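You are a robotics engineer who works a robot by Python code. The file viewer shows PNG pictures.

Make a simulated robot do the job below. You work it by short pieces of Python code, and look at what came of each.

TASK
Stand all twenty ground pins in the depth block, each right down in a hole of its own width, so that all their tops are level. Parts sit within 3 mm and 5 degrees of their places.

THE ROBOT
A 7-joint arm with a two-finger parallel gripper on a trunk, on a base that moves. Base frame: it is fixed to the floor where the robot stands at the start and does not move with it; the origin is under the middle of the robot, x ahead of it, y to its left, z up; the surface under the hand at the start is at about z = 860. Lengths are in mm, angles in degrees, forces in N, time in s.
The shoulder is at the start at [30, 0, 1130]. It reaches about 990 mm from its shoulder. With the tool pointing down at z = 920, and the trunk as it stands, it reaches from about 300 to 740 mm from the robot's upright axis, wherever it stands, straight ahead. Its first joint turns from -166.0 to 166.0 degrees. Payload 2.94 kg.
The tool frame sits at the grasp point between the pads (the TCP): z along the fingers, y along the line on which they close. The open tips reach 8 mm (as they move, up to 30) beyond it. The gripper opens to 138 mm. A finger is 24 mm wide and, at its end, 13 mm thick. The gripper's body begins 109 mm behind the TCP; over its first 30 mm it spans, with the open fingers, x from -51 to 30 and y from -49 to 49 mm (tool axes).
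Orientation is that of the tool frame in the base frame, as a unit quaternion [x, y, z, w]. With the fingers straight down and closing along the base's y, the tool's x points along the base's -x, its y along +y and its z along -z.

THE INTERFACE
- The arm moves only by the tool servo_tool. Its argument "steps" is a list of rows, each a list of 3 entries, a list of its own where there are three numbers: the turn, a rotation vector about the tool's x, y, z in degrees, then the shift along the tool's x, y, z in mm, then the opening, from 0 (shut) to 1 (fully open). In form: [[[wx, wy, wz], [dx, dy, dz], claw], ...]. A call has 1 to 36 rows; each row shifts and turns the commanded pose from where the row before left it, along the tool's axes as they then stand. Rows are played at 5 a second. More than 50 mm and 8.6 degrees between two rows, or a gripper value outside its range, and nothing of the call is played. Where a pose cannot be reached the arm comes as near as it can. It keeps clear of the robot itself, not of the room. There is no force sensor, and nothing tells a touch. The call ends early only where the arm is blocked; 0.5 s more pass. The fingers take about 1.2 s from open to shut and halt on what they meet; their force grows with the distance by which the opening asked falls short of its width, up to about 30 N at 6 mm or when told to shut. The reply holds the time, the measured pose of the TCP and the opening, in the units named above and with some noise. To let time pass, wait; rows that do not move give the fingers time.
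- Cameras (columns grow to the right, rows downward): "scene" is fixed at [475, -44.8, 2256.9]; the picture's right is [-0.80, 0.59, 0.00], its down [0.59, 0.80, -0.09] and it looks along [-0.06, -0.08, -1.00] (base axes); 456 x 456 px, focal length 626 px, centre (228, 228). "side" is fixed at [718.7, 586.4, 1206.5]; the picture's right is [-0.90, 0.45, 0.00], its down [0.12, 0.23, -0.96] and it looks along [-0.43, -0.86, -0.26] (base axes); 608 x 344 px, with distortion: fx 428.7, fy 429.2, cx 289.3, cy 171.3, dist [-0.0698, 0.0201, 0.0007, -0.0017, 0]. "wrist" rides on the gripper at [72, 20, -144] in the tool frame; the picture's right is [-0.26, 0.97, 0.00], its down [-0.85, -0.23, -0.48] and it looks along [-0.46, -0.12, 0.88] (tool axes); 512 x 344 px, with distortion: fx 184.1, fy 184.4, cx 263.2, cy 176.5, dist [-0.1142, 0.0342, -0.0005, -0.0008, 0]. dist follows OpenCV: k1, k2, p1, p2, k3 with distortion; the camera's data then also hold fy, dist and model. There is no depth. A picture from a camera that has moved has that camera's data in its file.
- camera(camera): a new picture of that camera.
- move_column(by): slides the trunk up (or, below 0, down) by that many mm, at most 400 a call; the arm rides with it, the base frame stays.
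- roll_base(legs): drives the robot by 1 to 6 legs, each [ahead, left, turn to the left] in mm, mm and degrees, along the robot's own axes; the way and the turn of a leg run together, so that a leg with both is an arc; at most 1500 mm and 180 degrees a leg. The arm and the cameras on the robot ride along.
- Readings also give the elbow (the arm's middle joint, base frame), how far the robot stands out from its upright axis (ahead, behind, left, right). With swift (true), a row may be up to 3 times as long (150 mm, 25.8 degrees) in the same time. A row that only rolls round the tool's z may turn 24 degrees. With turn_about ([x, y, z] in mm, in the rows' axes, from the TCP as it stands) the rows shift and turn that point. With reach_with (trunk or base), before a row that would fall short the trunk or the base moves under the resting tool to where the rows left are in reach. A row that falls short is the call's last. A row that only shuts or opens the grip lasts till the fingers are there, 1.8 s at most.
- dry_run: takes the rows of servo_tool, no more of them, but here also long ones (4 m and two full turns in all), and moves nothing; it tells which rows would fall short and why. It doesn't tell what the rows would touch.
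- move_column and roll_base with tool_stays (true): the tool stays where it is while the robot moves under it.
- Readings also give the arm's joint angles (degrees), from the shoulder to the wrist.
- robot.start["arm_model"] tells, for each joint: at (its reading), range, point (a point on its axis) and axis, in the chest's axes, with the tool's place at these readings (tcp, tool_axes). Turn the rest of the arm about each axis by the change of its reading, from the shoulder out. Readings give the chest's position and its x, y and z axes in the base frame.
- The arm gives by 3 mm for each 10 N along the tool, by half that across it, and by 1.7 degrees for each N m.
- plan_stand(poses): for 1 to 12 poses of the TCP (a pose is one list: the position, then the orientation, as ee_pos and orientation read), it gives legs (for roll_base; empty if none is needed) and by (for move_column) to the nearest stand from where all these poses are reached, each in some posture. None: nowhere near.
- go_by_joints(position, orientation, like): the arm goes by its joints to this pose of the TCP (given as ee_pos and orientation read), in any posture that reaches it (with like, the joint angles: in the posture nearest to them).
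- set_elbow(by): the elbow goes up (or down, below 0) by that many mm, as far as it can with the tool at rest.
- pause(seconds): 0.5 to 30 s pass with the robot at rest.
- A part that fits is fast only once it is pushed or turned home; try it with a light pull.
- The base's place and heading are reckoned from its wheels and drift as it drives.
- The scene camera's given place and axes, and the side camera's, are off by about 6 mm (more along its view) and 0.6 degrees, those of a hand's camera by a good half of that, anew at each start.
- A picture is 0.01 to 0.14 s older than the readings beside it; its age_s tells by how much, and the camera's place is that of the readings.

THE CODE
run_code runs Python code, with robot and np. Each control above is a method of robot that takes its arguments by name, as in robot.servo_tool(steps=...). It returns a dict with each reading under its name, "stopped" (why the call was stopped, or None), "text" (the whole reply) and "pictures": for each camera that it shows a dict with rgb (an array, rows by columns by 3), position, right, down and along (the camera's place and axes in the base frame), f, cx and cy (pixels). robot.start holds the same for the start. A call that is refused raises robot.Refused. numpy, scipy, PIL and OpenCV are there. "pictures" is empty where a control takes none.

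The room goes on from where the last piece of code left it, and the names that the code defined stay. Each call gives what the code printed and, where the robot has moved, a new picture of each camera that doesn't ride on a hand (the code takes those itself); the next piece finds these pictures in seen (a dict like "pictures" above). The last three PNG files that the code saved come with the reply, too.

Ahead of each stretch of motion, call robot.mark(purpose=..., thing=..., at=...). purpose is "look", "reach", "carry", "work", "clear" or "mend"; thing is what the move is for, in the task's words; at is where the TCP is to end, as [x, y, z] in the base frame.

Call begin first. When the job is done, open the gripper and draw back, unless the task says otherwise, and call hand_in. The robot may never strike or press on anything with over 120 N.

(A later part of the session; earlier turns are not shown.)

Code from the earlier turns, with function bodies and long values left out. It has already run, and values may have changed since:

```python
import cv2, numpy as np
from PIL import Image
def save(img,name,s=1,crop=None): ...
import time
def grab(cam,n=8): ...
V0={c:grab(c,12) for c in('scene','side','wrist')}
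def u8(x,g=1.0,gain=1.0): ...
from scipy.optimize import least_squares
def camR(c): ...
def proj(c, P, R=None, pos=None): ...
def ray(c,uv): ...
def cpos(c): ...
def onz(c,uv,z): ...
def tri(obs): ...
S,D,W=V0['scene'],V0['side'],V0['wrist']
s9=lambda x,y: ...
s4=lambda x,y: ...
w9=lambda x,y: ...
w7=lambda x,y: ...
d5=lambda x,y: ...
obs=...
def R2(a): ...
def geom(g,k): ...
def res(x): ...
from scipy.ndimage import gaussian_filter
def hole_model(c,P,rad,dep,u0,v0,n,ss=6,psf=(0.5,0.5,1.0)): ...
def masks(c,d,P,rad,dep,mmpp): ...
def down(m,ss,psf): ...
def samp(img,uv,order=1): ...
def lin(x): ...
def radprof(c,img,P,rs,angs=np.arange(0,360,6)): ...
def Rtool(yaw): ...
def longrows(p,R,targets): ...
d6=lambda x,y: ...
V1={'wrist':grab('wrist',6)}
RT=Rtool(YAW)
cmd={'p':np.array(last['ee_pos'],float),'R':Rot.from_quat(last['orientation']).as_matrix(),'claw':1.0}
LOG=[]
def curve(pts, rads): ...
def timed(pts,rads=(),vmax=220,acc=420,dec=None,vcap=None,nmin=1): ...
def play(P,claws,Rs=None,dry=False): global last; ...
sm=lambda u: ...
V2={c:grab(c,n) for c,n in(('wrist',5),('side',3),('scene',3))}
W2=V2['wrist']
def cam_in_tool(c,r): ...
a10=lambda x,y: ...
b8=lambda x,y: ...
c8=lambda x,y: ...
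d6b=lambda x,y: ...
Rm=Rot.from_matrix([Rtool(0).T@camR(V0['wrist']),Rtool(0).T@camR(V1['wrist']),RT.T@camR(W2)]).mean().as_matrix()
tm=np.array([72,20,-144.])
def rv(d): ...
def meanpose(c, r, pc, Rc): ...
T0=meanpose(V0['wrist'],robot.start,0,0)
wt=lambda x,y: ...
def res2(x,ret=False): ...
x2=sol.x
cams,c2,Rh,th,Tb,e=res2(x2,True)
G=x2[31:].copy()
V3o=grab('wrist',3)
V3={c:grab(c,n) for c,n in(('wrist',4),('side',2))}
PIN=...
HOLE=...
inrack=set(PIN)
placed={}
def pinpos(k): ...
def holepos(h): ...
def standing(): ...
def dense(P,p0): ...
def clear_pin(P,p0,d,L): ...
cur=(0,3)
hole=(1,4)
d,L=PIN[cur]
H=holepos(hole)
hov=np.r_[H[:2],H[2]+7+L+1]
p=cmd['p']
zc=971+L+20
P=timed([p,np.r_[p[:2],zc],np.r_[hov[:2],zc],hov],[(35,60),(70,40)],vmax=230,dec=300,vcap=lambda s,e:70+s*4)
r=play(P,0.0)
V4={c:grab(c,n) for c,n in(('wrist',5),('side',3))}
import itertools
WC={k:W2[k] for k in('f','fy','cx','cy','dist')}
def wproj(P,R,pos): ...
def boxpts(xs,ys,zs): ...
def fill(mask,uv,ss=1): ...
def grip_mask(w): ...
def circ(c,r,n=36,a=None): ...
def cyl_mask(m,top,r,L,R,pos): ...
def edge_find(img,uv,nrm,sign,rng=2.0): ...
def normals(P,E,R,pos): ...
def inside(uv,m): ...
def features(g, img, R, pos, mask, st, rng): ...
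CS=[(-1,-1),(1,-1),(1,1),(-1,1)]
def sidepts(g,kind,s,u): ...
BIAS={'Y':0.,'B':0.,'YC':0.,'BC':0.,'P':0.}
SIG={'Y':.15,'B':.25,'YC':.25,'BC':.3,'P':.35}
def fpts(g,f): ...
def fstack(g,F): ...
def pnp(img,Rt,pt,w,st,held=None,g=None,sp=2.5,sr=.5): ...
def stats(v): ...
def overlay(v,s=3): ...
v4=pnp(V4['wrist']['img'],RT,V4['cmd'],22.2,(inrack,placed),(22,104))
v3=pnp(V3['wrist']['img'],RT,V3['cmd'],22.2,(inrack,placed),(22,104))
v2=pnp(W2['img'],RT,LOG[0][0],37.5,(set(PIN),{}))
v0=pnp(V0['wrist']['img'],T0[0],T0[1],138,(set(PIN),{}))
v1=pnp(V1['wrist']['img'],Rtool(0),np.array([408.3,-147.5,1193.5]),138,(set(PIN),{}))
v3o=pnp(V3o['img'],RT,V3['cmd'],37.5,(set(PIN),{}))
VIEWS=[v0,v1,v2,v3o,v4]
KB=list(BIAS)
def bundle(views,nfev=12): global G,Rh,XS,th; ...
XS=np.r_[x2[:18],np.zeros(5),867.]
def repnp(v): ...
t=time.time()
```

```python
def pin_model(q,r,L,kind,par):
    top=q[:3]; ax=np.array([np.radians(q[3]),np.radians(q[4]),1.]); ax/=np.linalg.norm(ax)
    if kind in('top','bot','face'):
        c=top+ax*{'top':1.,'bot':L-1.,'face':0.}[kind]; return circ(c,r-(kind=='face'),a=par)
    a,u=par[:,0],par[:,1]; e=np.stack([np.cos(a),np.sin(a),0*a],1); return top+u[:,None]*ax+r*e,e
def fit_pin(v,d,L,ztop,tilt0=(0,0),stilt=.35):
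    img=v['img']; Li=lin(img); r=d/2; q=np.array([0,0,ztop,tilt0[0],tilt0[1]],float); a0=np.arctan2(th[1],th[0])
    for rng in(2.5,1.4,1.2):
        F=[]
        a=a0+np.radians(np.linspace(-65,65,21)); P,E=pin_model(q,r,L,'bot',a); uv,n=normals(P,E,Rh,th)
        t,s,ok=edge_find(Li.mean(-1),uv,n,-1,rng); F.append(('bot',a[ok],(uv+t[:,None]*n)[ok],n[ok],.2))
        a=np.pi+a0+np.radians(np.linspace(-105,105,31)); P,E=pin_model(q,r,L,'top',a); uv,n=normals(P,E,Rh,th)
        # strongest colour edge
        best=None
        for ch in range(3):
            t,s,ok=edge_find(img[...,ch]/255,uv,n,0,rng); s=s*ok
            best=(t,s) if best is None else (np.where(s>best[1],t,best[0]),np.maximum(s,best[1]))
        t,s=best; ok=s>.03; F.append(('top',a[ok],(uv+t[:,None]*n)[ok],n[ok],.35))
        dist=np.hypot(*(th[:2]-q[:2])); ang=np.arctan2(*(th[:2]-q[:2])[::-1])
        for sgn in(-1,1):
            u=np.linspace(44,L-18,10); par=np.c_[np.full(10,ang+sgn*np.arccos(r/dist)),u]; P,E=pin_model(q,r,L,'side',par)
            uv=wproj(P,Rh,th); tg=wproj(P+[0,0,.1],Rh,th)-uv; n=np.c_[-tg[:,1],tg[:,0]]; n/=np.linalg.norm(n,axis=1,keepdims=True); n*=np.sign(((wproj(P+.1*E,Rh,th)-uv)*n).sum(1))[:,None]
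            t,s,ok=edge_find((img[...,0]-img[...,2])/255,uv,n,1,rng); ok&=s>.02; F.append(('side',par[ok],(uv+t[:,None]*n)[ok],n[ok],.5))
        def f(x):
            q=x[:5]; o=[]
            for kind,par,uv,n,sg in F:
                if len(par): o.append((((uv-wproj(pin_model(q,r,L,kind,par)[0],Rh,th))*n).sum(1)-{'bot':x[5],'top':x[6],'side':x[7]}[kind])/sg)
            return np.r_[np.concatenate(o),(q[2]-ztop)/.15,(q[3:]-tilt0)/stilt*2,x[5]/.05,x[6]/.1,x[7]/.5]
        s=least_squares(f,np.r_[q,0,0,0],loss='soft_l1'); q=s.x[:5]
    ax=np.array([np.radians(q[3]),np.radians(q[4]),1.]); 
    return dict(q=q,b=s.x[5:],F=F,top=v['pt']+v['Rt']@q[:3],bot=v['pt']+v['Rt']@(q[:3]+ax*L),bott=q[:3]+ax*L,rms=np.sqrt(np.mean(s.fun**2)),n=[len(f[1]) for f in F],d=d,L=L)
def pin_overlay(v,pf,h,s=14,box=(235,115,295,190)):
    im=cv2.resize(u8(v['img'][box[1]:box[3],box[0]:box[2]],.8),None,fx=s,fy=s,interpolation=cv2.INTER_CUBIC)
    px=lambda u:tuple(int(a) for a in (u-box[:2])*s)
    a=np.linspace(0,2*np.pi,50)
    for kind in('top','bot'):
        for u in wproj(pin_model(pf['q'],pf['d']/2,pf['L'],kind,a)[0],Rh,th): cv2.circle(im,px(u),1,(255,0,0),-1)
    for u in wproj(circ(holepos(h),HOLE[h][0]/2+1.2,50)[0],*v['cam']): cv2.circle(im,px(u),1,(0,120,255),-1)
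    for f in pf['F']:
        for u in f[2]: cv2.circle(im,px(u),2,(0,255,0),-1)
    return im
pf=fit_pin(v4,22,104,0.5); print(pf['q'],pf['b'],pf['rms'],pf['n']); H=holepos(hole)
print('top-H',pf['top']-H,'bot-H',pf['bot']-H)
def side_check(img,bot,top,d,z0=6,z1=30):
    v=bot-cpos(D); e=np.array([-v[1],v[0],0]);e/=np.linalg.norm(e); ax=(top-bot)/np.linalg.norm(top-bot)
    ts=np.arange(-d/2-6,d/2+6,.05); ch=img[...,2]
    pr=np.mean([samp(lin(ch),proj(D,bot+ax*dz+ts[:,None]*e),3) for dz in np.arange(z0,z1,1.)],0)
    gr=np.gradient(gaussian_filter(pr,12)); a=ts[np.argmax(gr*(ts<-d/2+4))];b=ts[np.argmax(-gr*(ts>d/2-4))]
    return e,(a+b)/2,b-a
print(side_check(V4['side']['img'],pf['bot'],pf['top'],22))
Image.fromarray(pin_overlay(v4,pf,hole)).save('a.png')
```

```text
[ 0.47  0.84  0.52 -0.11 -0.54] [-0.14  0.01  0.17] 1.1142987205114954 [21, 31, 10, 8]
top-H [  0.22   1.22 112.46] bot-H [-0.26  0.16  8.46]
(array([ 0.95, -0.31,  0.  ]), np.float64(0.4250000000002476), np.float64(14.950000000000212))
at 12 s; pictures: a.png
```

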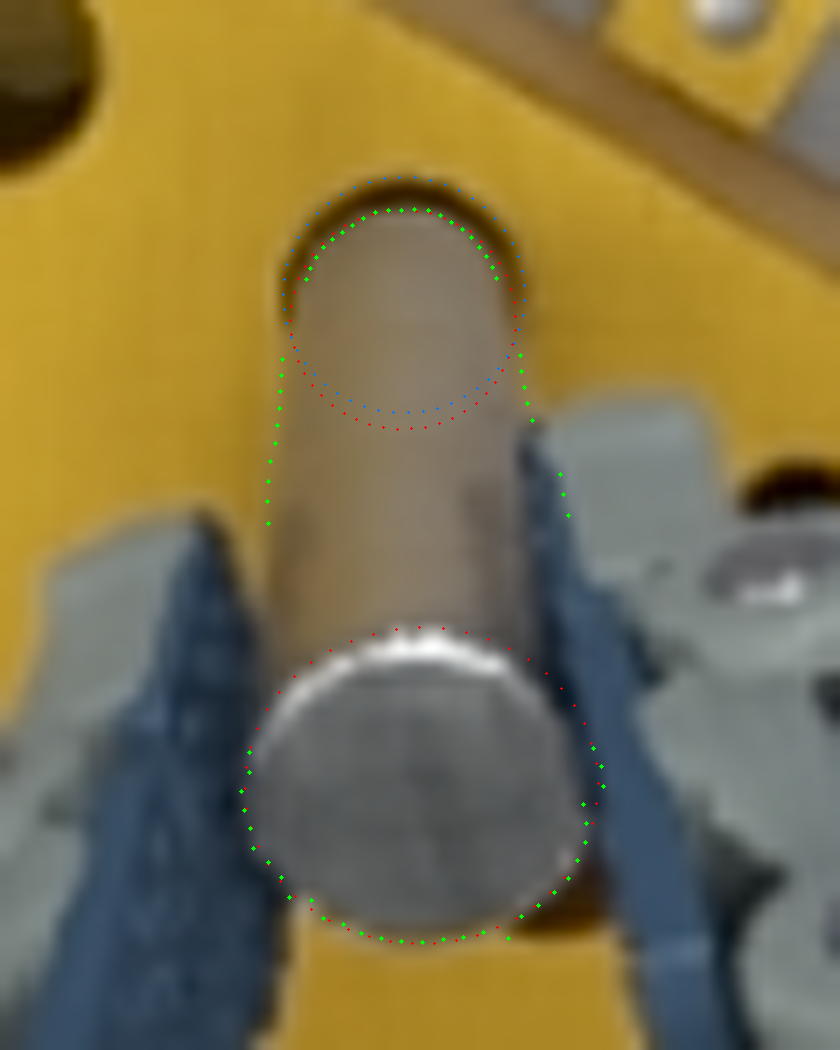

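```python
def insert(pf,hole,extra=-0.3):
    H=holepos(hole); dep=pf['L']-48
    ref=pf['bot']+(pf['top']-pf['bot'])*(0.35*dep/pf['L'])
    cor=np.r_[(H-ref)[:2],0]; gap=pf['bot'][2]-H[2]; p=cmd['p'].copy()
    p1=p+cor-[0,0,max(gap-4,1)]; p2=p+cor-[0,0,gap+dep+extra]
    P=timed([p,p1,p2],[(2,2)],vmax=90,acc=250,dec=160,vcap=lambda s,e:28+np.maximum(s-gap-3,0)*6)
    print('cor',cor[:2],'gap %.1f'%gap)
    return play(P,0.0)
r=insert(pf,hole)
V5={c:grab(c,n) for c,n in(('wrist',3),('side',2))}
v5=pnp(V5['wrist']['img'],RT,cmd['p'],22.2,(inrack,placed),(22,104)); print(v5['z'],stats(v5))
save(np.hstack([u8(V4['wrist']['img'][80:240,200:340],.8),u8(V5['wrist']['img'][80:240,200:340],.8)]),'a.png',6)
save(u8(V5['side']['img']),'si.png',8,(140,100,300,240))
```

```text
cor [ 0.17 -0.36] gap 8.5
t 13.5 rows 8 cmd [ 440.39 -265.41  971.14] err [ 2.21 -1.59  4.36] rot [ 0.07 -0.15  0.02] open 22.2 stopped None
code14:37: RuntimeWarning: invalid value encountered in cast
  iu=np.clip(uv.astype(int),0,[511,343]); return ok&(m[iu[:,1],iu[:,0]]==0)
[ 0.3  -0.03  4.92 -0.24 -0.29  0.08] {'Y': (169, 0.01, 0.18), 'YC': (62, 0.11, 0.32), 'BC': (40, 0.23, 0.25), 'P': (48, 0.09, 0.22)}
at 14 s; pictures: scene, side, a.png, si.png
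```

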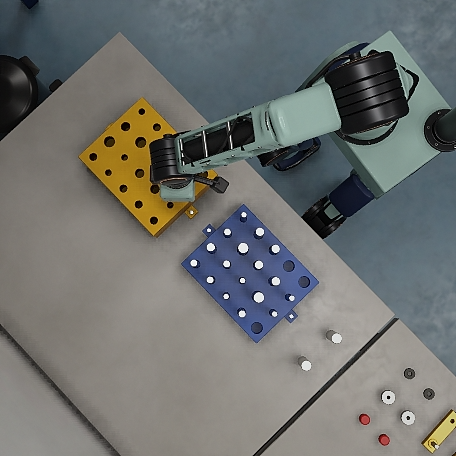

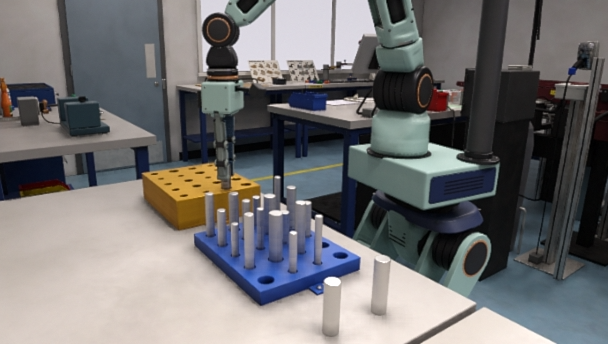

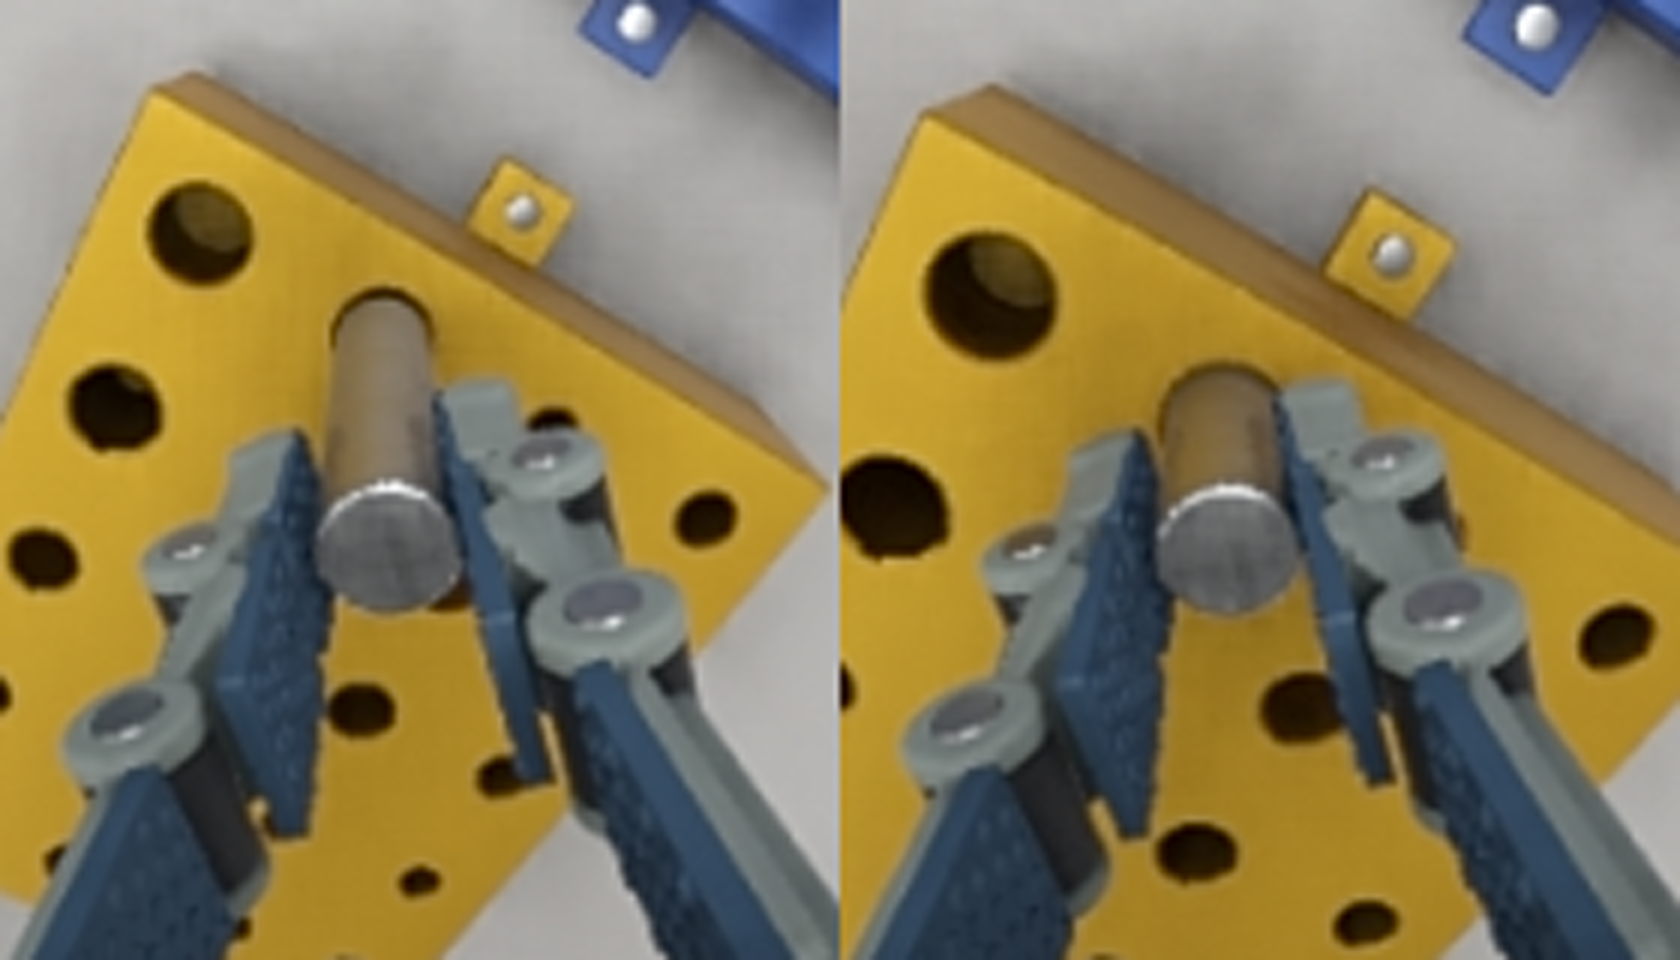

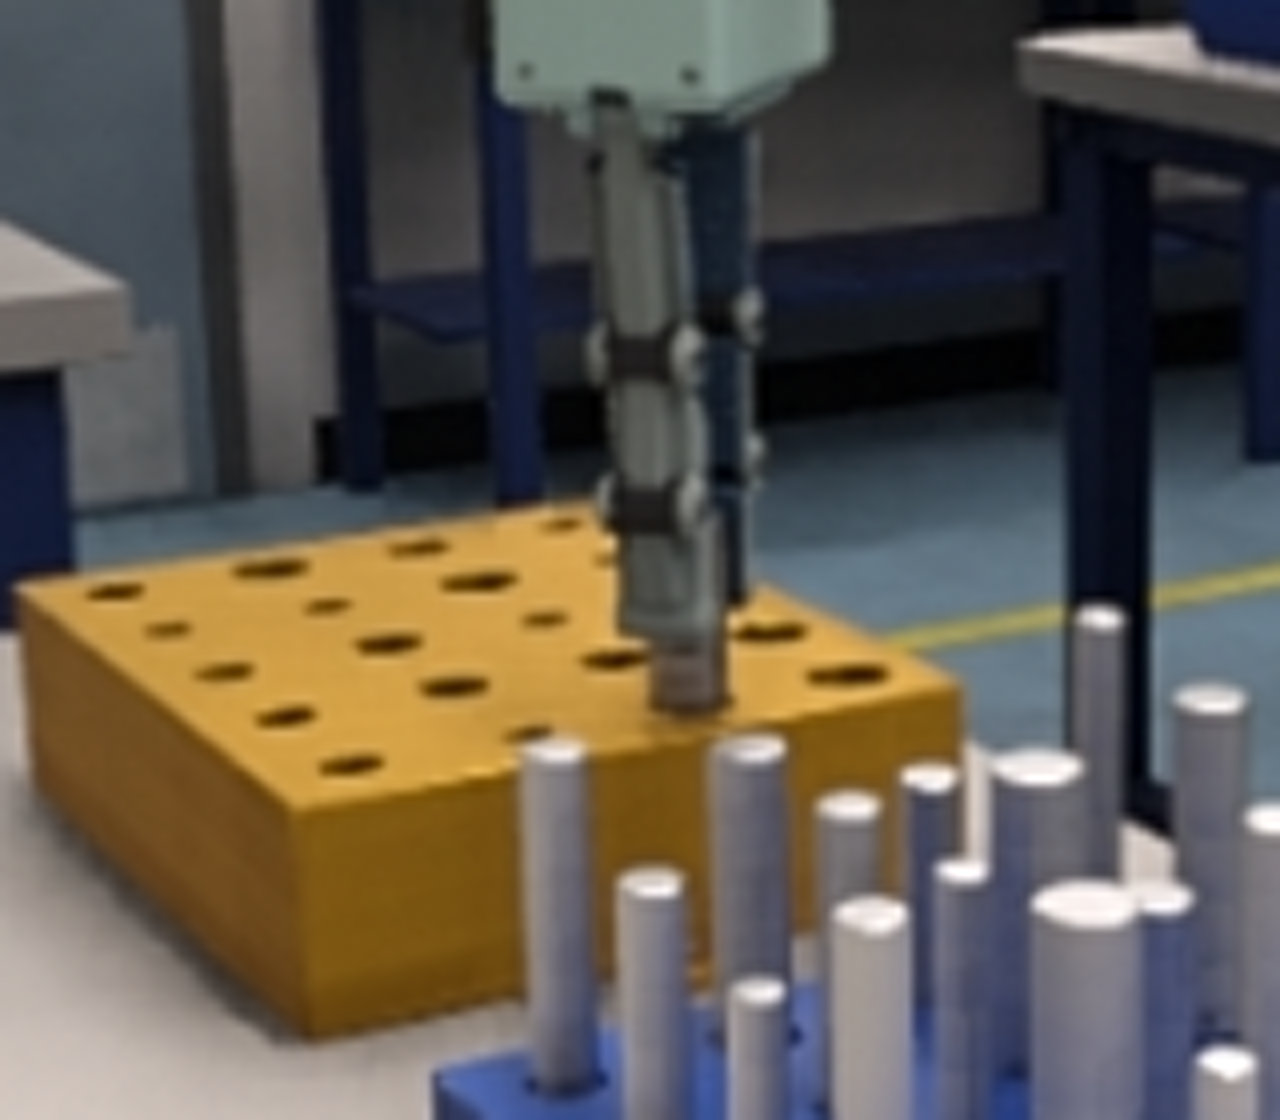

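```python
def depth_fit(c,img,P,rad,inits=(20,35,50),ch=0,psf=(0.55,0.25,1.0),show=False):
    uvs=proj(c,circ(P,rad+2.5)[0]); u0,v0=np.floor(uvs.min(0)).astype(int)-1; n=int(np.ceil((uvs.max(0)-[u0,v0]).max()))+2; ss=4
    im=lin(img[v0:v0+n,u0:u0+n,ch]); d=hole_model(c,P,0,0,u0,v0,n,ss); mmpp=np.linalg.norm(P-cpos(c))/c['f']
    m=masks(c,d,P,rad+1.5*mmpp,1,mmpp/ss)[0].reshape(n,ss,n,ss).mean((1,3))>.5
    top=np.median(im[~m]); g=lambda x:np.maximum(x,1e-4)**(1/2.2)*255
    def f(q,ret=False):
        m1,m2=masks(c,d,P+[q[0],q[1],0],q[2],q[3],mmpp/ss)
        mod=down(q[4]*(1-m1)+q[5]*(m1-m2)+q[6]*m2,ss,(0.3,0,1))
        mod=gaussian_filter(g(mod),q[7]); mod=mod+q[8]*(mod-gaussian_filter(mod,1.))
        if ret: return mod
        return np.r_[(mod-g(im))[m],(q[7]-.4)*10,(q[8]-.4)*5]
    best=min((least_squares(f,[0,0,rad,dd,top,top*.02,top*.15,.4,.4],x_scale=[1,1,1,5,.1,.01,.02,.2,.2],bounds=([-2,-2,rad-2,5,0,0,0,.05,-.5],[2,2,rad+2,90,2,1,1,2,3])) for dd in inits),key=lambda s:s.cost)
    return best.x,np.sqrt(2*best.cost/m.sum()),np.hstack([g(im),f(best.x,True)])
def wcam(v): c=dict(WC); c['R'],c['pos']=v['cam']; return c
ims=[]
for v in(v4,v5,v0,v1):
    q,e,im=depth_fit(wcam(v),v['img'],holepos((0,4)),12.2); print('Y04 wrist',q,e); ims.append(cv2.resize(im,(600,300),interpolation=cv2.INTER_NEAREST))
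q,e,im=depth_fit(wcam(v4),v4['img'],holepos((0,3)),12.2); print('Y03 wrist',q,e); ims.append(cv2.resize(im,(600,300),interpolation=cv2.INTER_NEAREST))
for h in[(2,0),(1,1),(0,4),(0,3),(1,4)]:
    q,e,im=depth_fit(S,V2['scene']['img'],holepos(h),12.2); print(h,'scene',q,e)
ims.append(cv2.resize(im,(600,300),interpolation=cv2.INTER_NEAREST))
Image.fromarray(u8(np.hstack([np.vstack(ims[:3]),np.vstack(ims[3:])]),.7)).save('a.png')
# side view: pin foot and hole rim
box=(214,172,240,196); s=40
im=cv2.resize(u8(V4['side']['img'][box[1]:box[3],box[0]:box[2]]),None,fx=s,fy=s,interpolation=cv2.INTER_CUBIC)
for u in proj(D,circ(holepos(hole),12.2,60)[0]): cv2.circle(im,tuple(int(a) for a in (u-box[:2])*s),2,(0,120,255),-1)
for u in proj(D,circ(pf['bot'],10,60)[0]): cv2.circle(im,tuple(int(a) for a in (u-box[:2])*s),2,(255,0,0),-1)
Image.fromarray(im).save('b.png')
# loose pins' feet
box=(312,250,400,344); s=12
im=cv2.resize(u8(D['img'][box[1]:box[3],box[0]:box[2]]),None,fx=s,fy=s,interpolation=cv2.INTER_CUBIC)
for k in((4,0),(4,1)):
    p=pinpos(k); print(p)
    for z in(p[2],G[14]):
        for u in proj(D,circ(np.r_[p[:2],z],10,40)[0]): cv2.circle(im,tuple(int(a) for a in (u-box[:2])*s),1,(255,0,0),-1)
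Image.fromarray(im).save('c.png')
```

```text
Y04 wrist [ 0.17  0.22 12.24 44.08  0.6   0.01  0.05  0.57 -0.19] 7.946782019451035
Y04 wrist [ 0.15  0.26 12.3  43.51  0.59  0.    0.04  0.63 -0.48] 8.329397008143857
Y04 wrist [ 0.16  0.05 12.29 41.03  0.7   0.    0.06  0.49 -0.15] 6.3938474090026025
Y04 wrist [ 0.18  0.07 12.29 39.69  0.66  0.    0.06  0.52 -0.08] 5.409305155241336
Y03 wrist [-0.    0.13 12.04 47.96  0.57  0.    0.02  0.62 -0.09] 9.91870476097644
(2, 0) scene [ 0.05 -0.06 12.44 27.56  0.4   0.01  0.04  0.22  0.88] 9.32027340660673
(1, 1) scene [ 0.12  0.1  12.49 36.29  0.42  0.01  0.05  0.19  1.04] 11.023138049613113
(0, 4) scene [ 0.15  0.16 12.49 47.56  0.51  0.01  0.08  0.19  0.98] 11.930689354737085
(0, 3) scene [ 0.    0.35 12.42 53.96  0.49  0.01  0.07  0.21  0.75] 13.366383139532347
(1, 4) scene [ 0.09  0.19 12.36 64.13  0.52  0.01  0.05  0.19  0.75] 12.495402723687969
[371.13 174.46 940.62]
[456.09 183.74 932.82]
at 14 s; pictures: a.png, b.png, c.png
```

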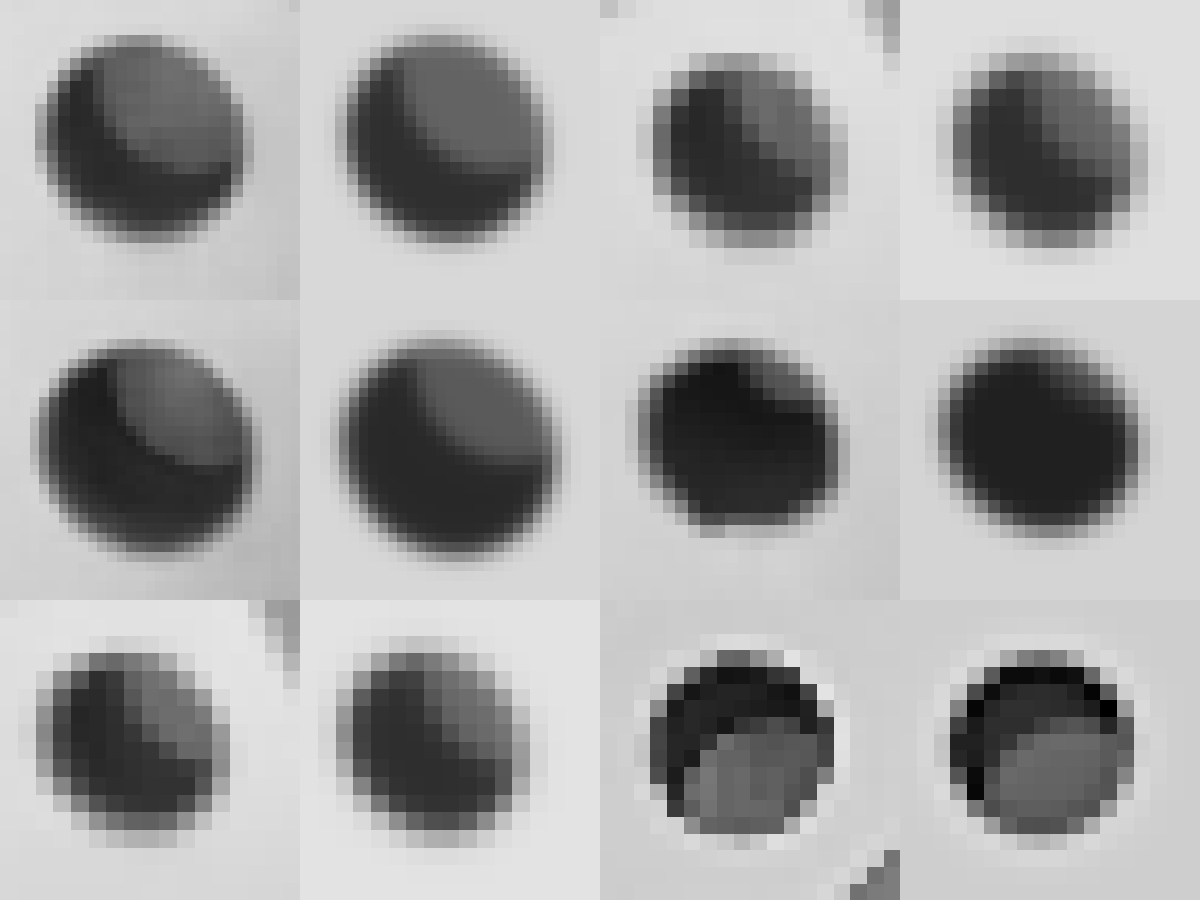

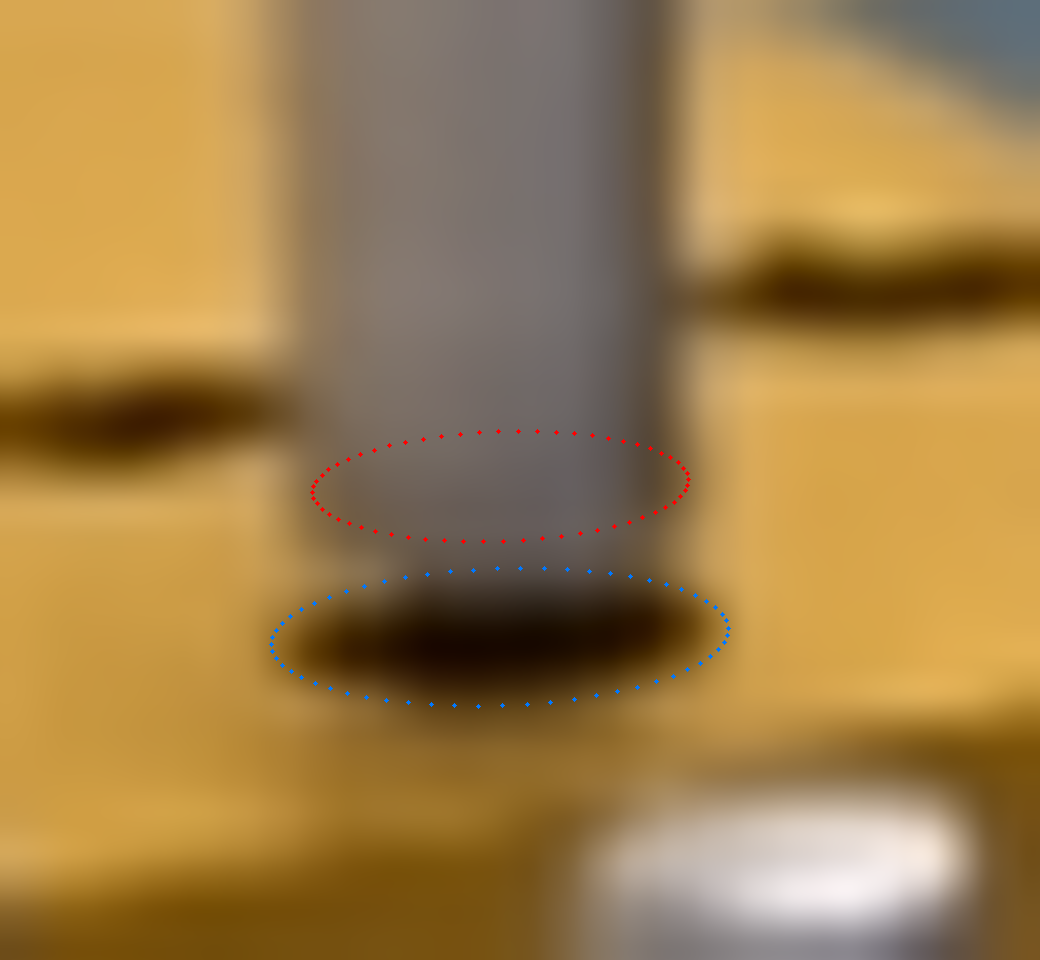

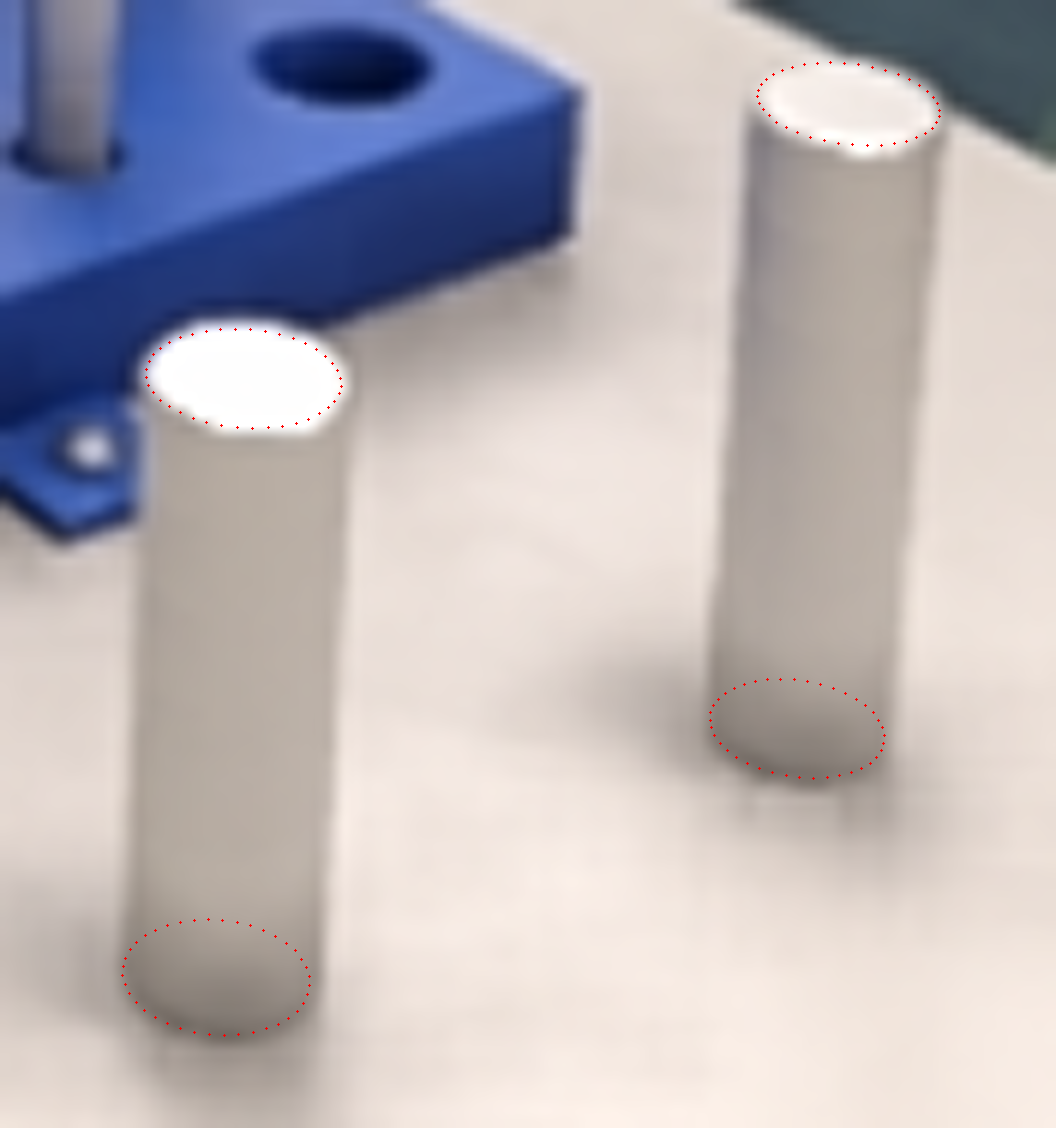

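```python
OPEN=36/138; STICK=53.3
def standing(ex=None):
    return [(pinpos(k),PIN[k][0]/2) for k in inrack if k!=ex]+[(holepos(h)+[0,0,STICK],HOLE[h][0]/2) for h in placed]
def clear_hand(P,p0,w=36,ex=None):
    Q=dense(P,p0); m=1e9
    for c,rr in standing(ex):
        X=(c-Q)@RT
        for (hx,y0,y1,z1) in((12,w/2,w/2+14,30),(16.5,w/2+2,w/2+23,6)):
            dx=np.maximum(np.abs(X[:,0])-hx,0); ay=np.abs(X[:,1]); dy=np.maximum(np.maximum(y0-ay,ay-y1),0)
            dh=np.hypot(dx,dy)-rr; dv=X[:,2]-z1
            m=min(m,np.where((dh>0)&(dv>0),np.hypot(dh,dv),np.maximum(dh,dv)).min())
    return m
OFFR=np.array([-0.3,-0.4,-0.2])
def reach_path(k):
    p=cmd['p']; tgt=pinpos(k)+[0,0,.5]-OFFR; zc=1030
    P=timed([p,np.r_[p[:2],zc],np.r_[tgt[:2],zc],tgt],[(22,55),(55,26)],vmax=235,acc=420,dec=260)
    return P,tgt
def release(lift=0):
    robot.mark(purpose='clear',thing='ground pin standing in the depth block',at=[float(cmd['p'][0]),float(cmd['p'][1]),1015.])
    if lift: play([cmd['p']+[0,0,lift]]*3,OPEN)
    else: play([cmd['p']],OPEN)
    placed[hole]=cur
release(4.5)
V6={c:grab(c,n) for c,n in(('wrist',3),('side',2))}
v6=pnp(V6['wrist']['img'],RT,cmd['p'],36,(inrack,placed)); print(v6['z'],stats(v6))
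save(np.hstack([u8(V5['wrist']['img'][80:240,200:340],.8),u8(V6['wrist']['img'][80:240,200:340],.8)]),'a.png',6)
P,tgt=reach_path((1,3)); print(len(P),clear_hand(P,cmd['p'])); print(P)
```

```text
t 14.2 rows 3 cmd [ 440.39 -265.41  975.64] err [ 1.41 -2.39 -0.34] rot [ 0.11 -0.04  0.17] open 36.4 stopped None
[ 0.09 -0.8   0.42 -0.29 -0.27  0.08] {'Y': (158, 0.03, 0.17), 'YC': (56, 0.05, 0.21), 'BC': (40, 0.2, 0.2), 'P': (52, 0.11, 0.32)}
13 6.556136029189356
[[ 440.39 -265.41  983.49]
 [ 440.39 -265.41 1005.39]
 [ 439.2  -256.4  1022.24]
 [ 435.15 -225.72 1029.52]
 [ 429.34 -181.67 1030.  ]
 [ 423.4  -136.65 1030.  ]
 [ 417.46  -91.63 1030.  ]
 [ 411.83  -49.04 1029.99]
 [ 407.47  -16.01 1026.12]
 [ 404.99    2.8  1012.49]
 [ 404.76    4.57  990.45]
 [ 404.76    4.57  975.89]
 [ 404.76    4.57  971.03]]
at 14 s; pictures: scene, side, a.png
```

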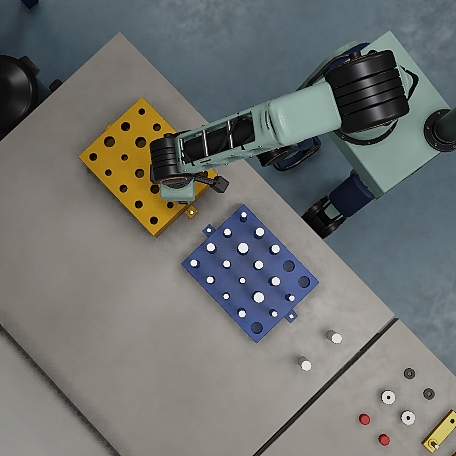

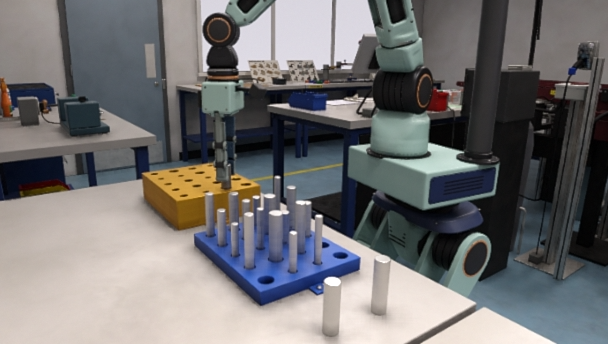

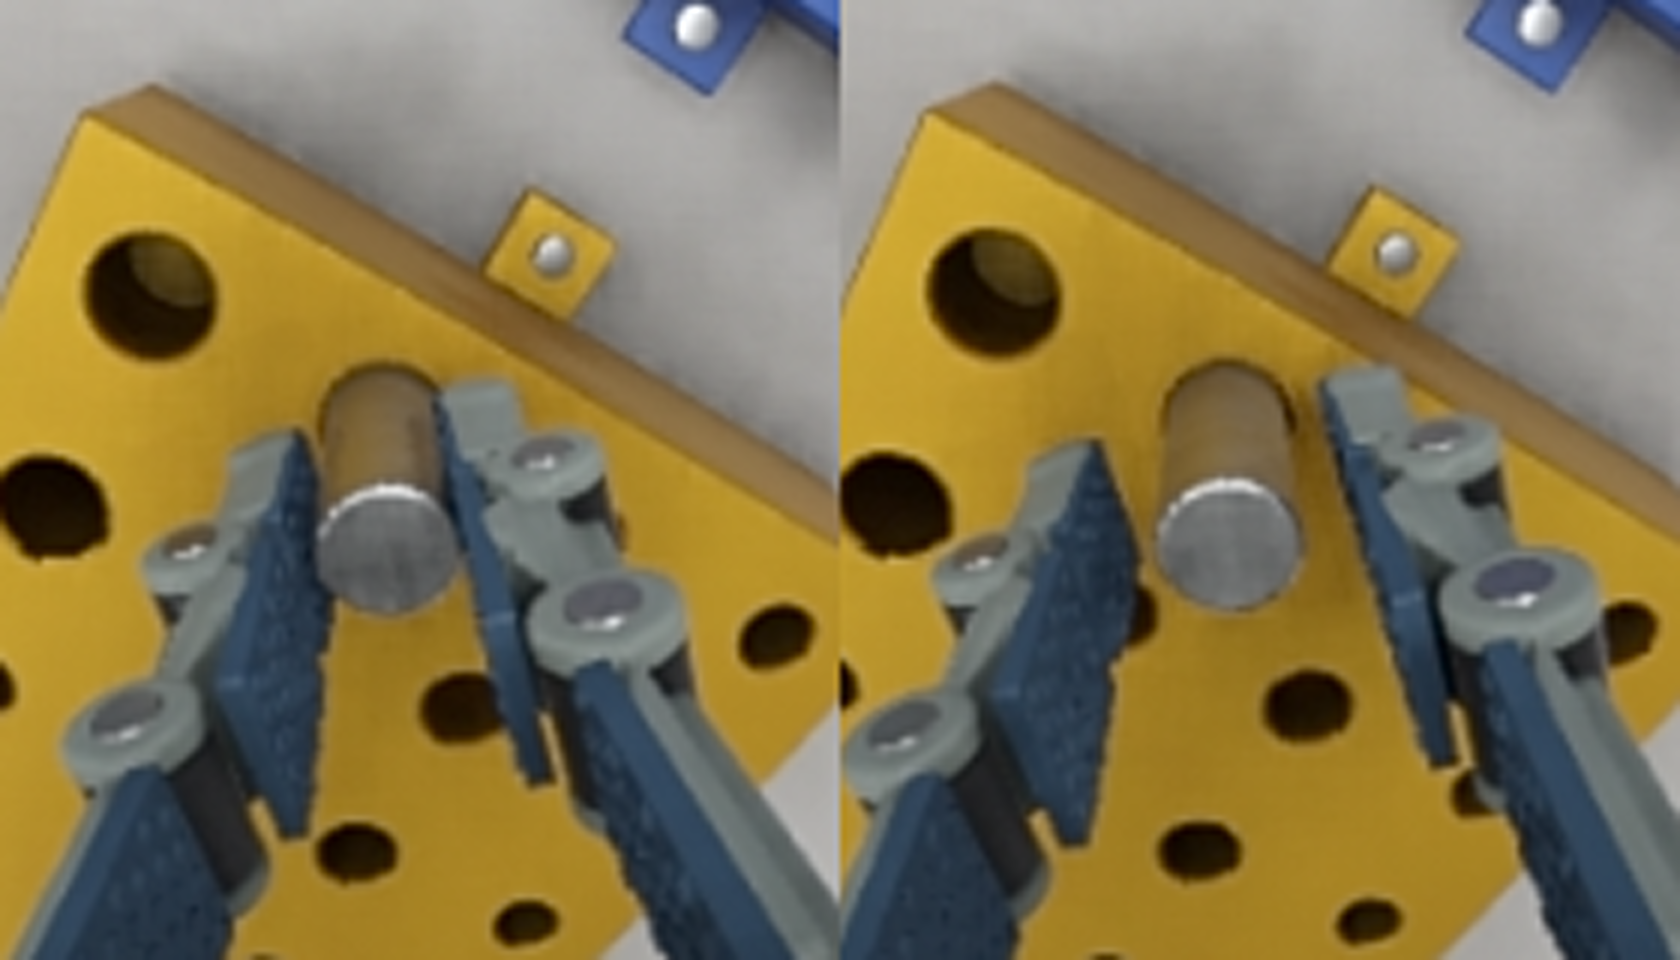

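```python
GR={}
def top_fit(v,d,z):
    # centre of a pin's top in the tool frame, at tool height z, from its far outline
    img=v['img']; r=d/2; q=np.array([0,0,z,0,0.]); a0=np.arctan2(th[1],th[0])
    for rng in(3,1.5):
        a=np.pi+a0+np.radians(np.linspace(-105,105,31)); P,E=pin_model(q,r,0,'top',a); uv,n=normals(P,E,Rh,th); best=None
        for ch in range(3):
            t,s,ok=edge_find(img[...,ch]/255,uv,n,0,rng); s=s*ok
            best=(t,s) if best is None else (np.where(s>best[1],t,best[0]),np.maximum(s,best[1]))
        t,s=best; ok=s>.03; U=(uv+t[:,None]*n)[ok]
        f=lambda x:np.r_[(((U-wproj(pin_model(np.r_[x[:2],z,0,0],r,0,'top',a[ok])[0],Rh,th))*n[ok]).sum(1)-x[2])/.3,x[2]/.15]
        s=least_squares(f,[q[0],q[1],0],loss='cauchy'); q[:2]=s.x[:2]
    return q[:3]
def pick(k):
    global cur
    P,tgt=reach_path(k); c=clear_hand(P,cmd['p']); print('reach',k,PIN[k],'clear %.1f'%c); assert c>3
    robot.mark(purpose='reach',thing='%d mm ground pin, about %d long'%(PIN[k][0],PIN[k][1]+1),at=[float(a) for a in tgt])
    r=play(P,OPEN); assert r['stopped'] is None
    w=grab('wrist',2); v=pnp(w['img'],RT,cmd['p'],36,(inrack,placed),PIN[k],sp=1.,sr=.25)
    pt=v['Rt'].T@(pinpos(k)-v['pt']); tf=top_fit(v,PIN[k][0],pt[2]); print(' pnp',v['z'],'pin in tool',pt,'seen',tf)
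    GR[k]=dict(v=v,z=pt[2],tf=tf,side=grab('side',2))
    assert abs(tf[0])<3.5 and abs(tf[1])<2.5
    r=play([tgt],0.0); assert abs(r['opening']-PIN[k][0])<2
    cur=k; inrack.discard(k); GR[k]['closed']=grab('wrist',2)['img']
def crop(img): return u8(img[80:240,200:340],.8)
pick((1,3))
save(np.hstack([crop(GR[cur]['v']['img']),crop(GR[cur]['closed'])]),'a.png',6)
save(u8(GR[cur]['side']['img']),'si.png',8,(140,130,300,240))
```

```text
reach (1, 3) (18, 104) clear 6.6
t 17.1 rows 13 cmd [404.76   4.57 971.03] err [ 0.24  0.63 -1.73] rot [ 0.11 -0.04 -0.09] open 36.4 stopped None
 pnp [ 0.21  1.52 -0.24 -0.22  0.1  -0.06] pin in tool [-0.75 -1.84  0.47] seen [-1.66 -1.53  0.47]
t 17.9 rows 1 cmd [404.76   4.57 971.03] err [ 0.04  0.63 -1.53] rot [ 0.11 -0.04 -0.09] open 17.9 stopped None
at 18 s; pictures: scene, side, a.png, si.png
```

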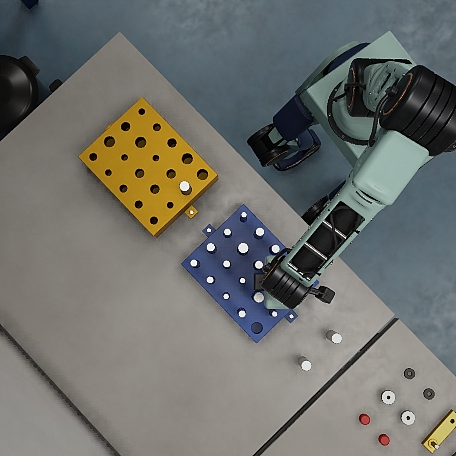

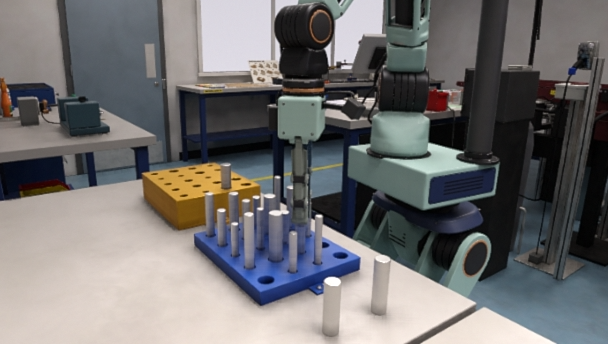

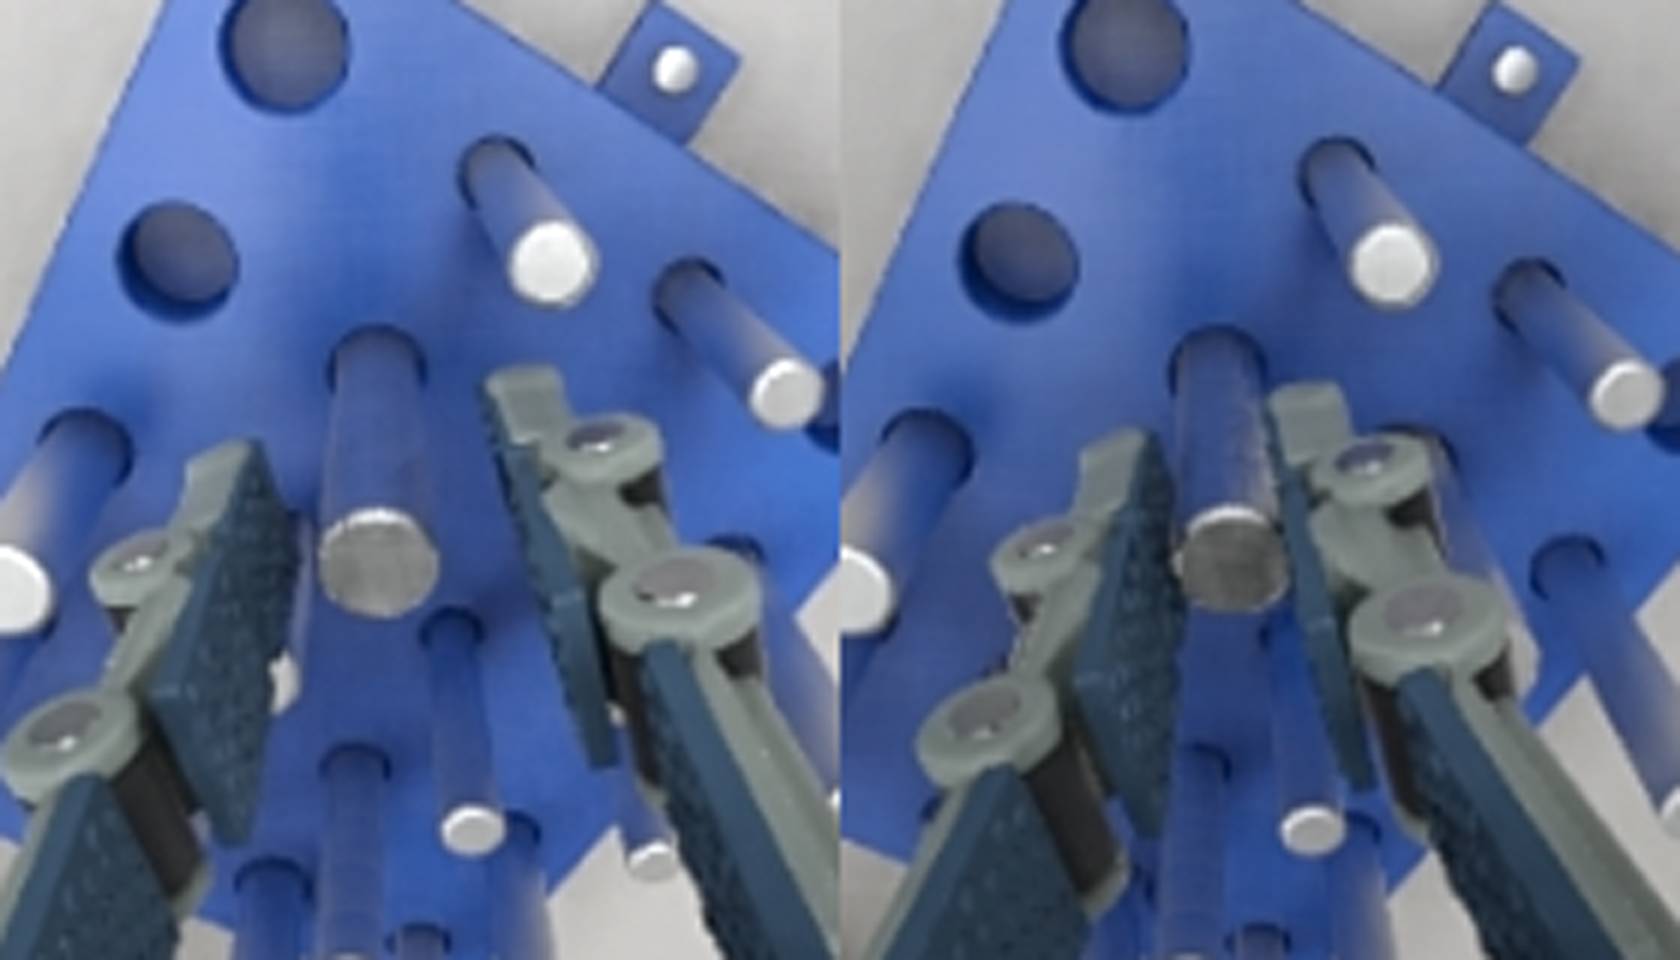

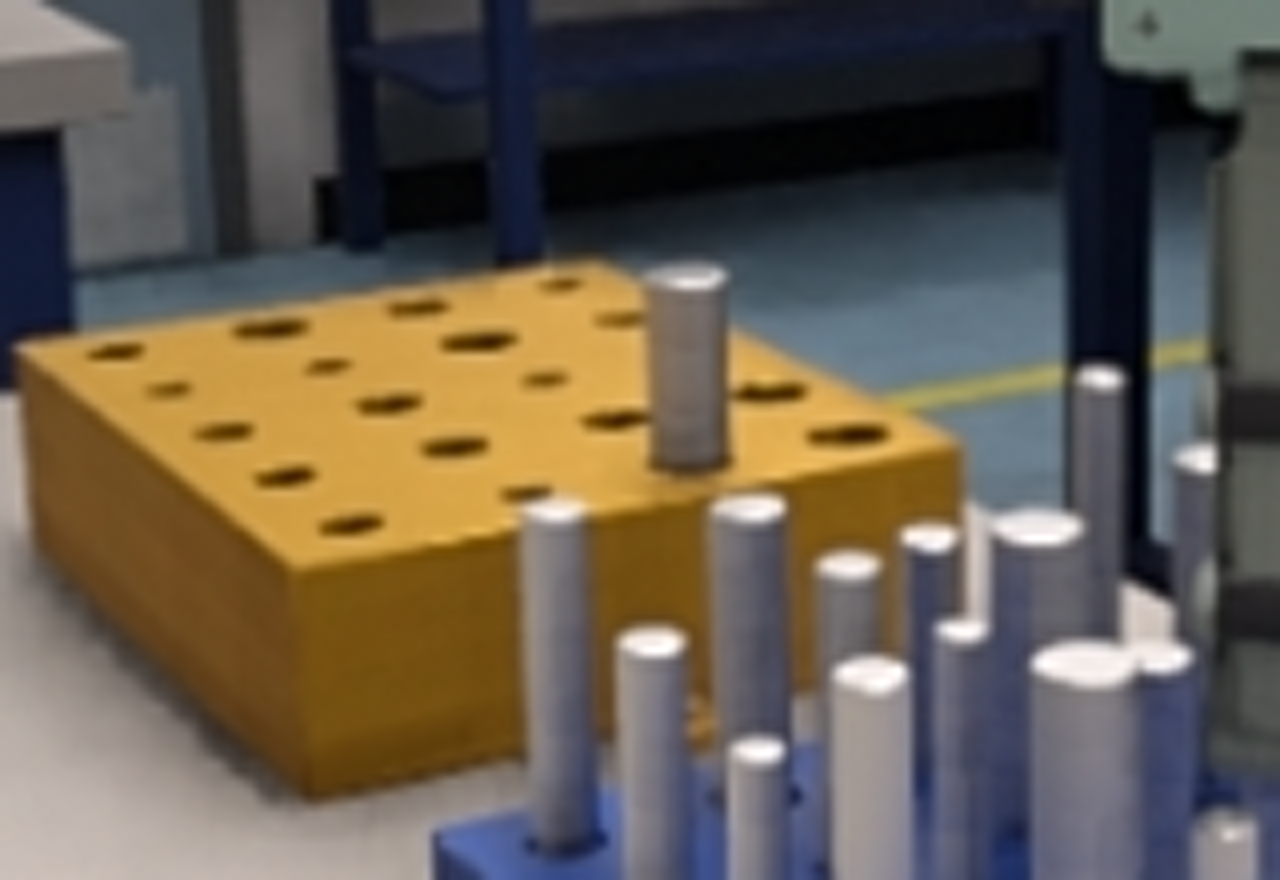

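```python
def side_top(uv,h):
    H=holepos(h); zs=np.arange(950,1000,.05); U=proj(D,np.c_[np.tile(H[:2],(len(zs),1)),zs]); k=np.argmin(np.abs(U[:,1]-uv[1])); return zs[k],U[k]-uv
print(side_top(np.array([140+686/8,130+276/8]),(1,4)))
HV={}
OFFH=np.array([0.,0,0])
def carry_path(h,k):
    d,L=PIN[k]; LB=L+1.5+GR[k]['z']+.7; H=holepos(h); p=cmd['p']
    tf=GR[k]['tf']; hov=np.r_[H[:2],H[2]+6+LB]-RT@[np.clip(tf[0],-2,2)*.8,0,0]-OFFH
    # lowest flight that clears what stands on the way
    for zb in np.arange(948,1010,3.):
        zc=zb+LB; up=zc-p[2]; dn=zc-hov[2]
        P=timed([p,np.r_[p[:2],zc],np.r_[hov[:2],zc],hov],[(min(40,zb-(G[10]+14)),60),(70,max(dn-12,dn*.6))],vmax=235,dec=260,vcap=lambda s,e:70+s*4)
        far=[clear_pin(P,p,d,LB)]
        if far[0]>14: break
    return P,hov,far[0],zb
def carry(h):
    global hole
    hole=h; k=cur; d,L=PIN[k]; assert HOLE[h][0]==d and h not in placed
    P,hov,c,zb=carry_path(h,k); print('carry',k,'->',h,'clear %.1f'%c,'foot height',zb); assert c>12
    robot.mark(purpose='carry',thing='%d mm ground pin, about %d long, to its hole in the depth block'%(d,L+1),at=[float(hov[0]),float(hov[1]),976.])
    r=play(P,0.0); assert r['stopped'] is None
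    return measure()
def measure():
    k,h=cur,hole; d,L=PIN[k]; H=holepos(h)
    w=grab('wrist',4); v=pnp(w['img'],RT,cmd['p'],d,(inrack,placed),(d,L+2),sp=1.5,sr=.3)
    pf=fit_pin(v,d,L+1.5,GR[k]['z']+.7); sd=grab('side',2)
    print(' pnp',v['z'],stats(v).get('Y'),'\n pin',pf['q'],pf['b'],pf['n'],'rms %.2f'%pf['rms'],'top-H',pf['top']-H,'bot-H',pf['bot']-H)
    HV[k]=dict(v=v,pf=pf,side=sd,h=h)
    a=pin_overlay(v,pf,h,12)
    c=proj(D,H+[0,0,10]); box=(int(c[0])-12,int(c[1])-15,int(c[0])+12,int(c[1])+15); s=30
    im=cv2.resize(u8(sd['img'][box[1]:box[3],box[0]:box[2]]),None,fx=s,fy=s,interpolation=cv2.INTER_CUBIC)
    for u in proj(D,circ(H,d/2+1.2,40)[0]): cv2.circle(im,tuple(int(a) for a in (u-box[:2])*s),2,(0,120,255),-1)
    for t in(0.01,.25):
        for u in proj(D,circ(pf['bot']+(pf['top']-pf['bot'])*t,d/2,40)[0]): cv2.circle(im,tuple(int(a) for a in (u-box[:2])*s),2,(255,0,0),-1)
    Image.fromarray(np.hstack([a,im])).save('h.png')
    return pf
import warnings; warnings.filterwarnings('ignore')
pf=carry((0,2))
```

```text
(np.float64(974.199999999978), array([ 0.03, -0.  ]))
carry (1, 3) -> (0, 2) clear 14.6 foot height 975.0
t 21.3 rows 15 cmd [ 404.77 -366.21 1034.88] err [-0.77 -1.59  1.42] rot [0.   0.   0.06] open 17.9 stopped None
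 pnp [-1.03 -0.98  2.33 -0.09  0.08  0.09] (237, 0.06, 0.16) 
 pin [-2.27  0.47  1.18  0.2  -0.82] [-0.02 -0.38  0.24] [18, 30, 10, 4] rms 1.54 top-H [  0.01  -1.17 113.82] bot-H [-1.33 -2.34  8.32]
at 21 s; pictures: scene, side, h.png
```

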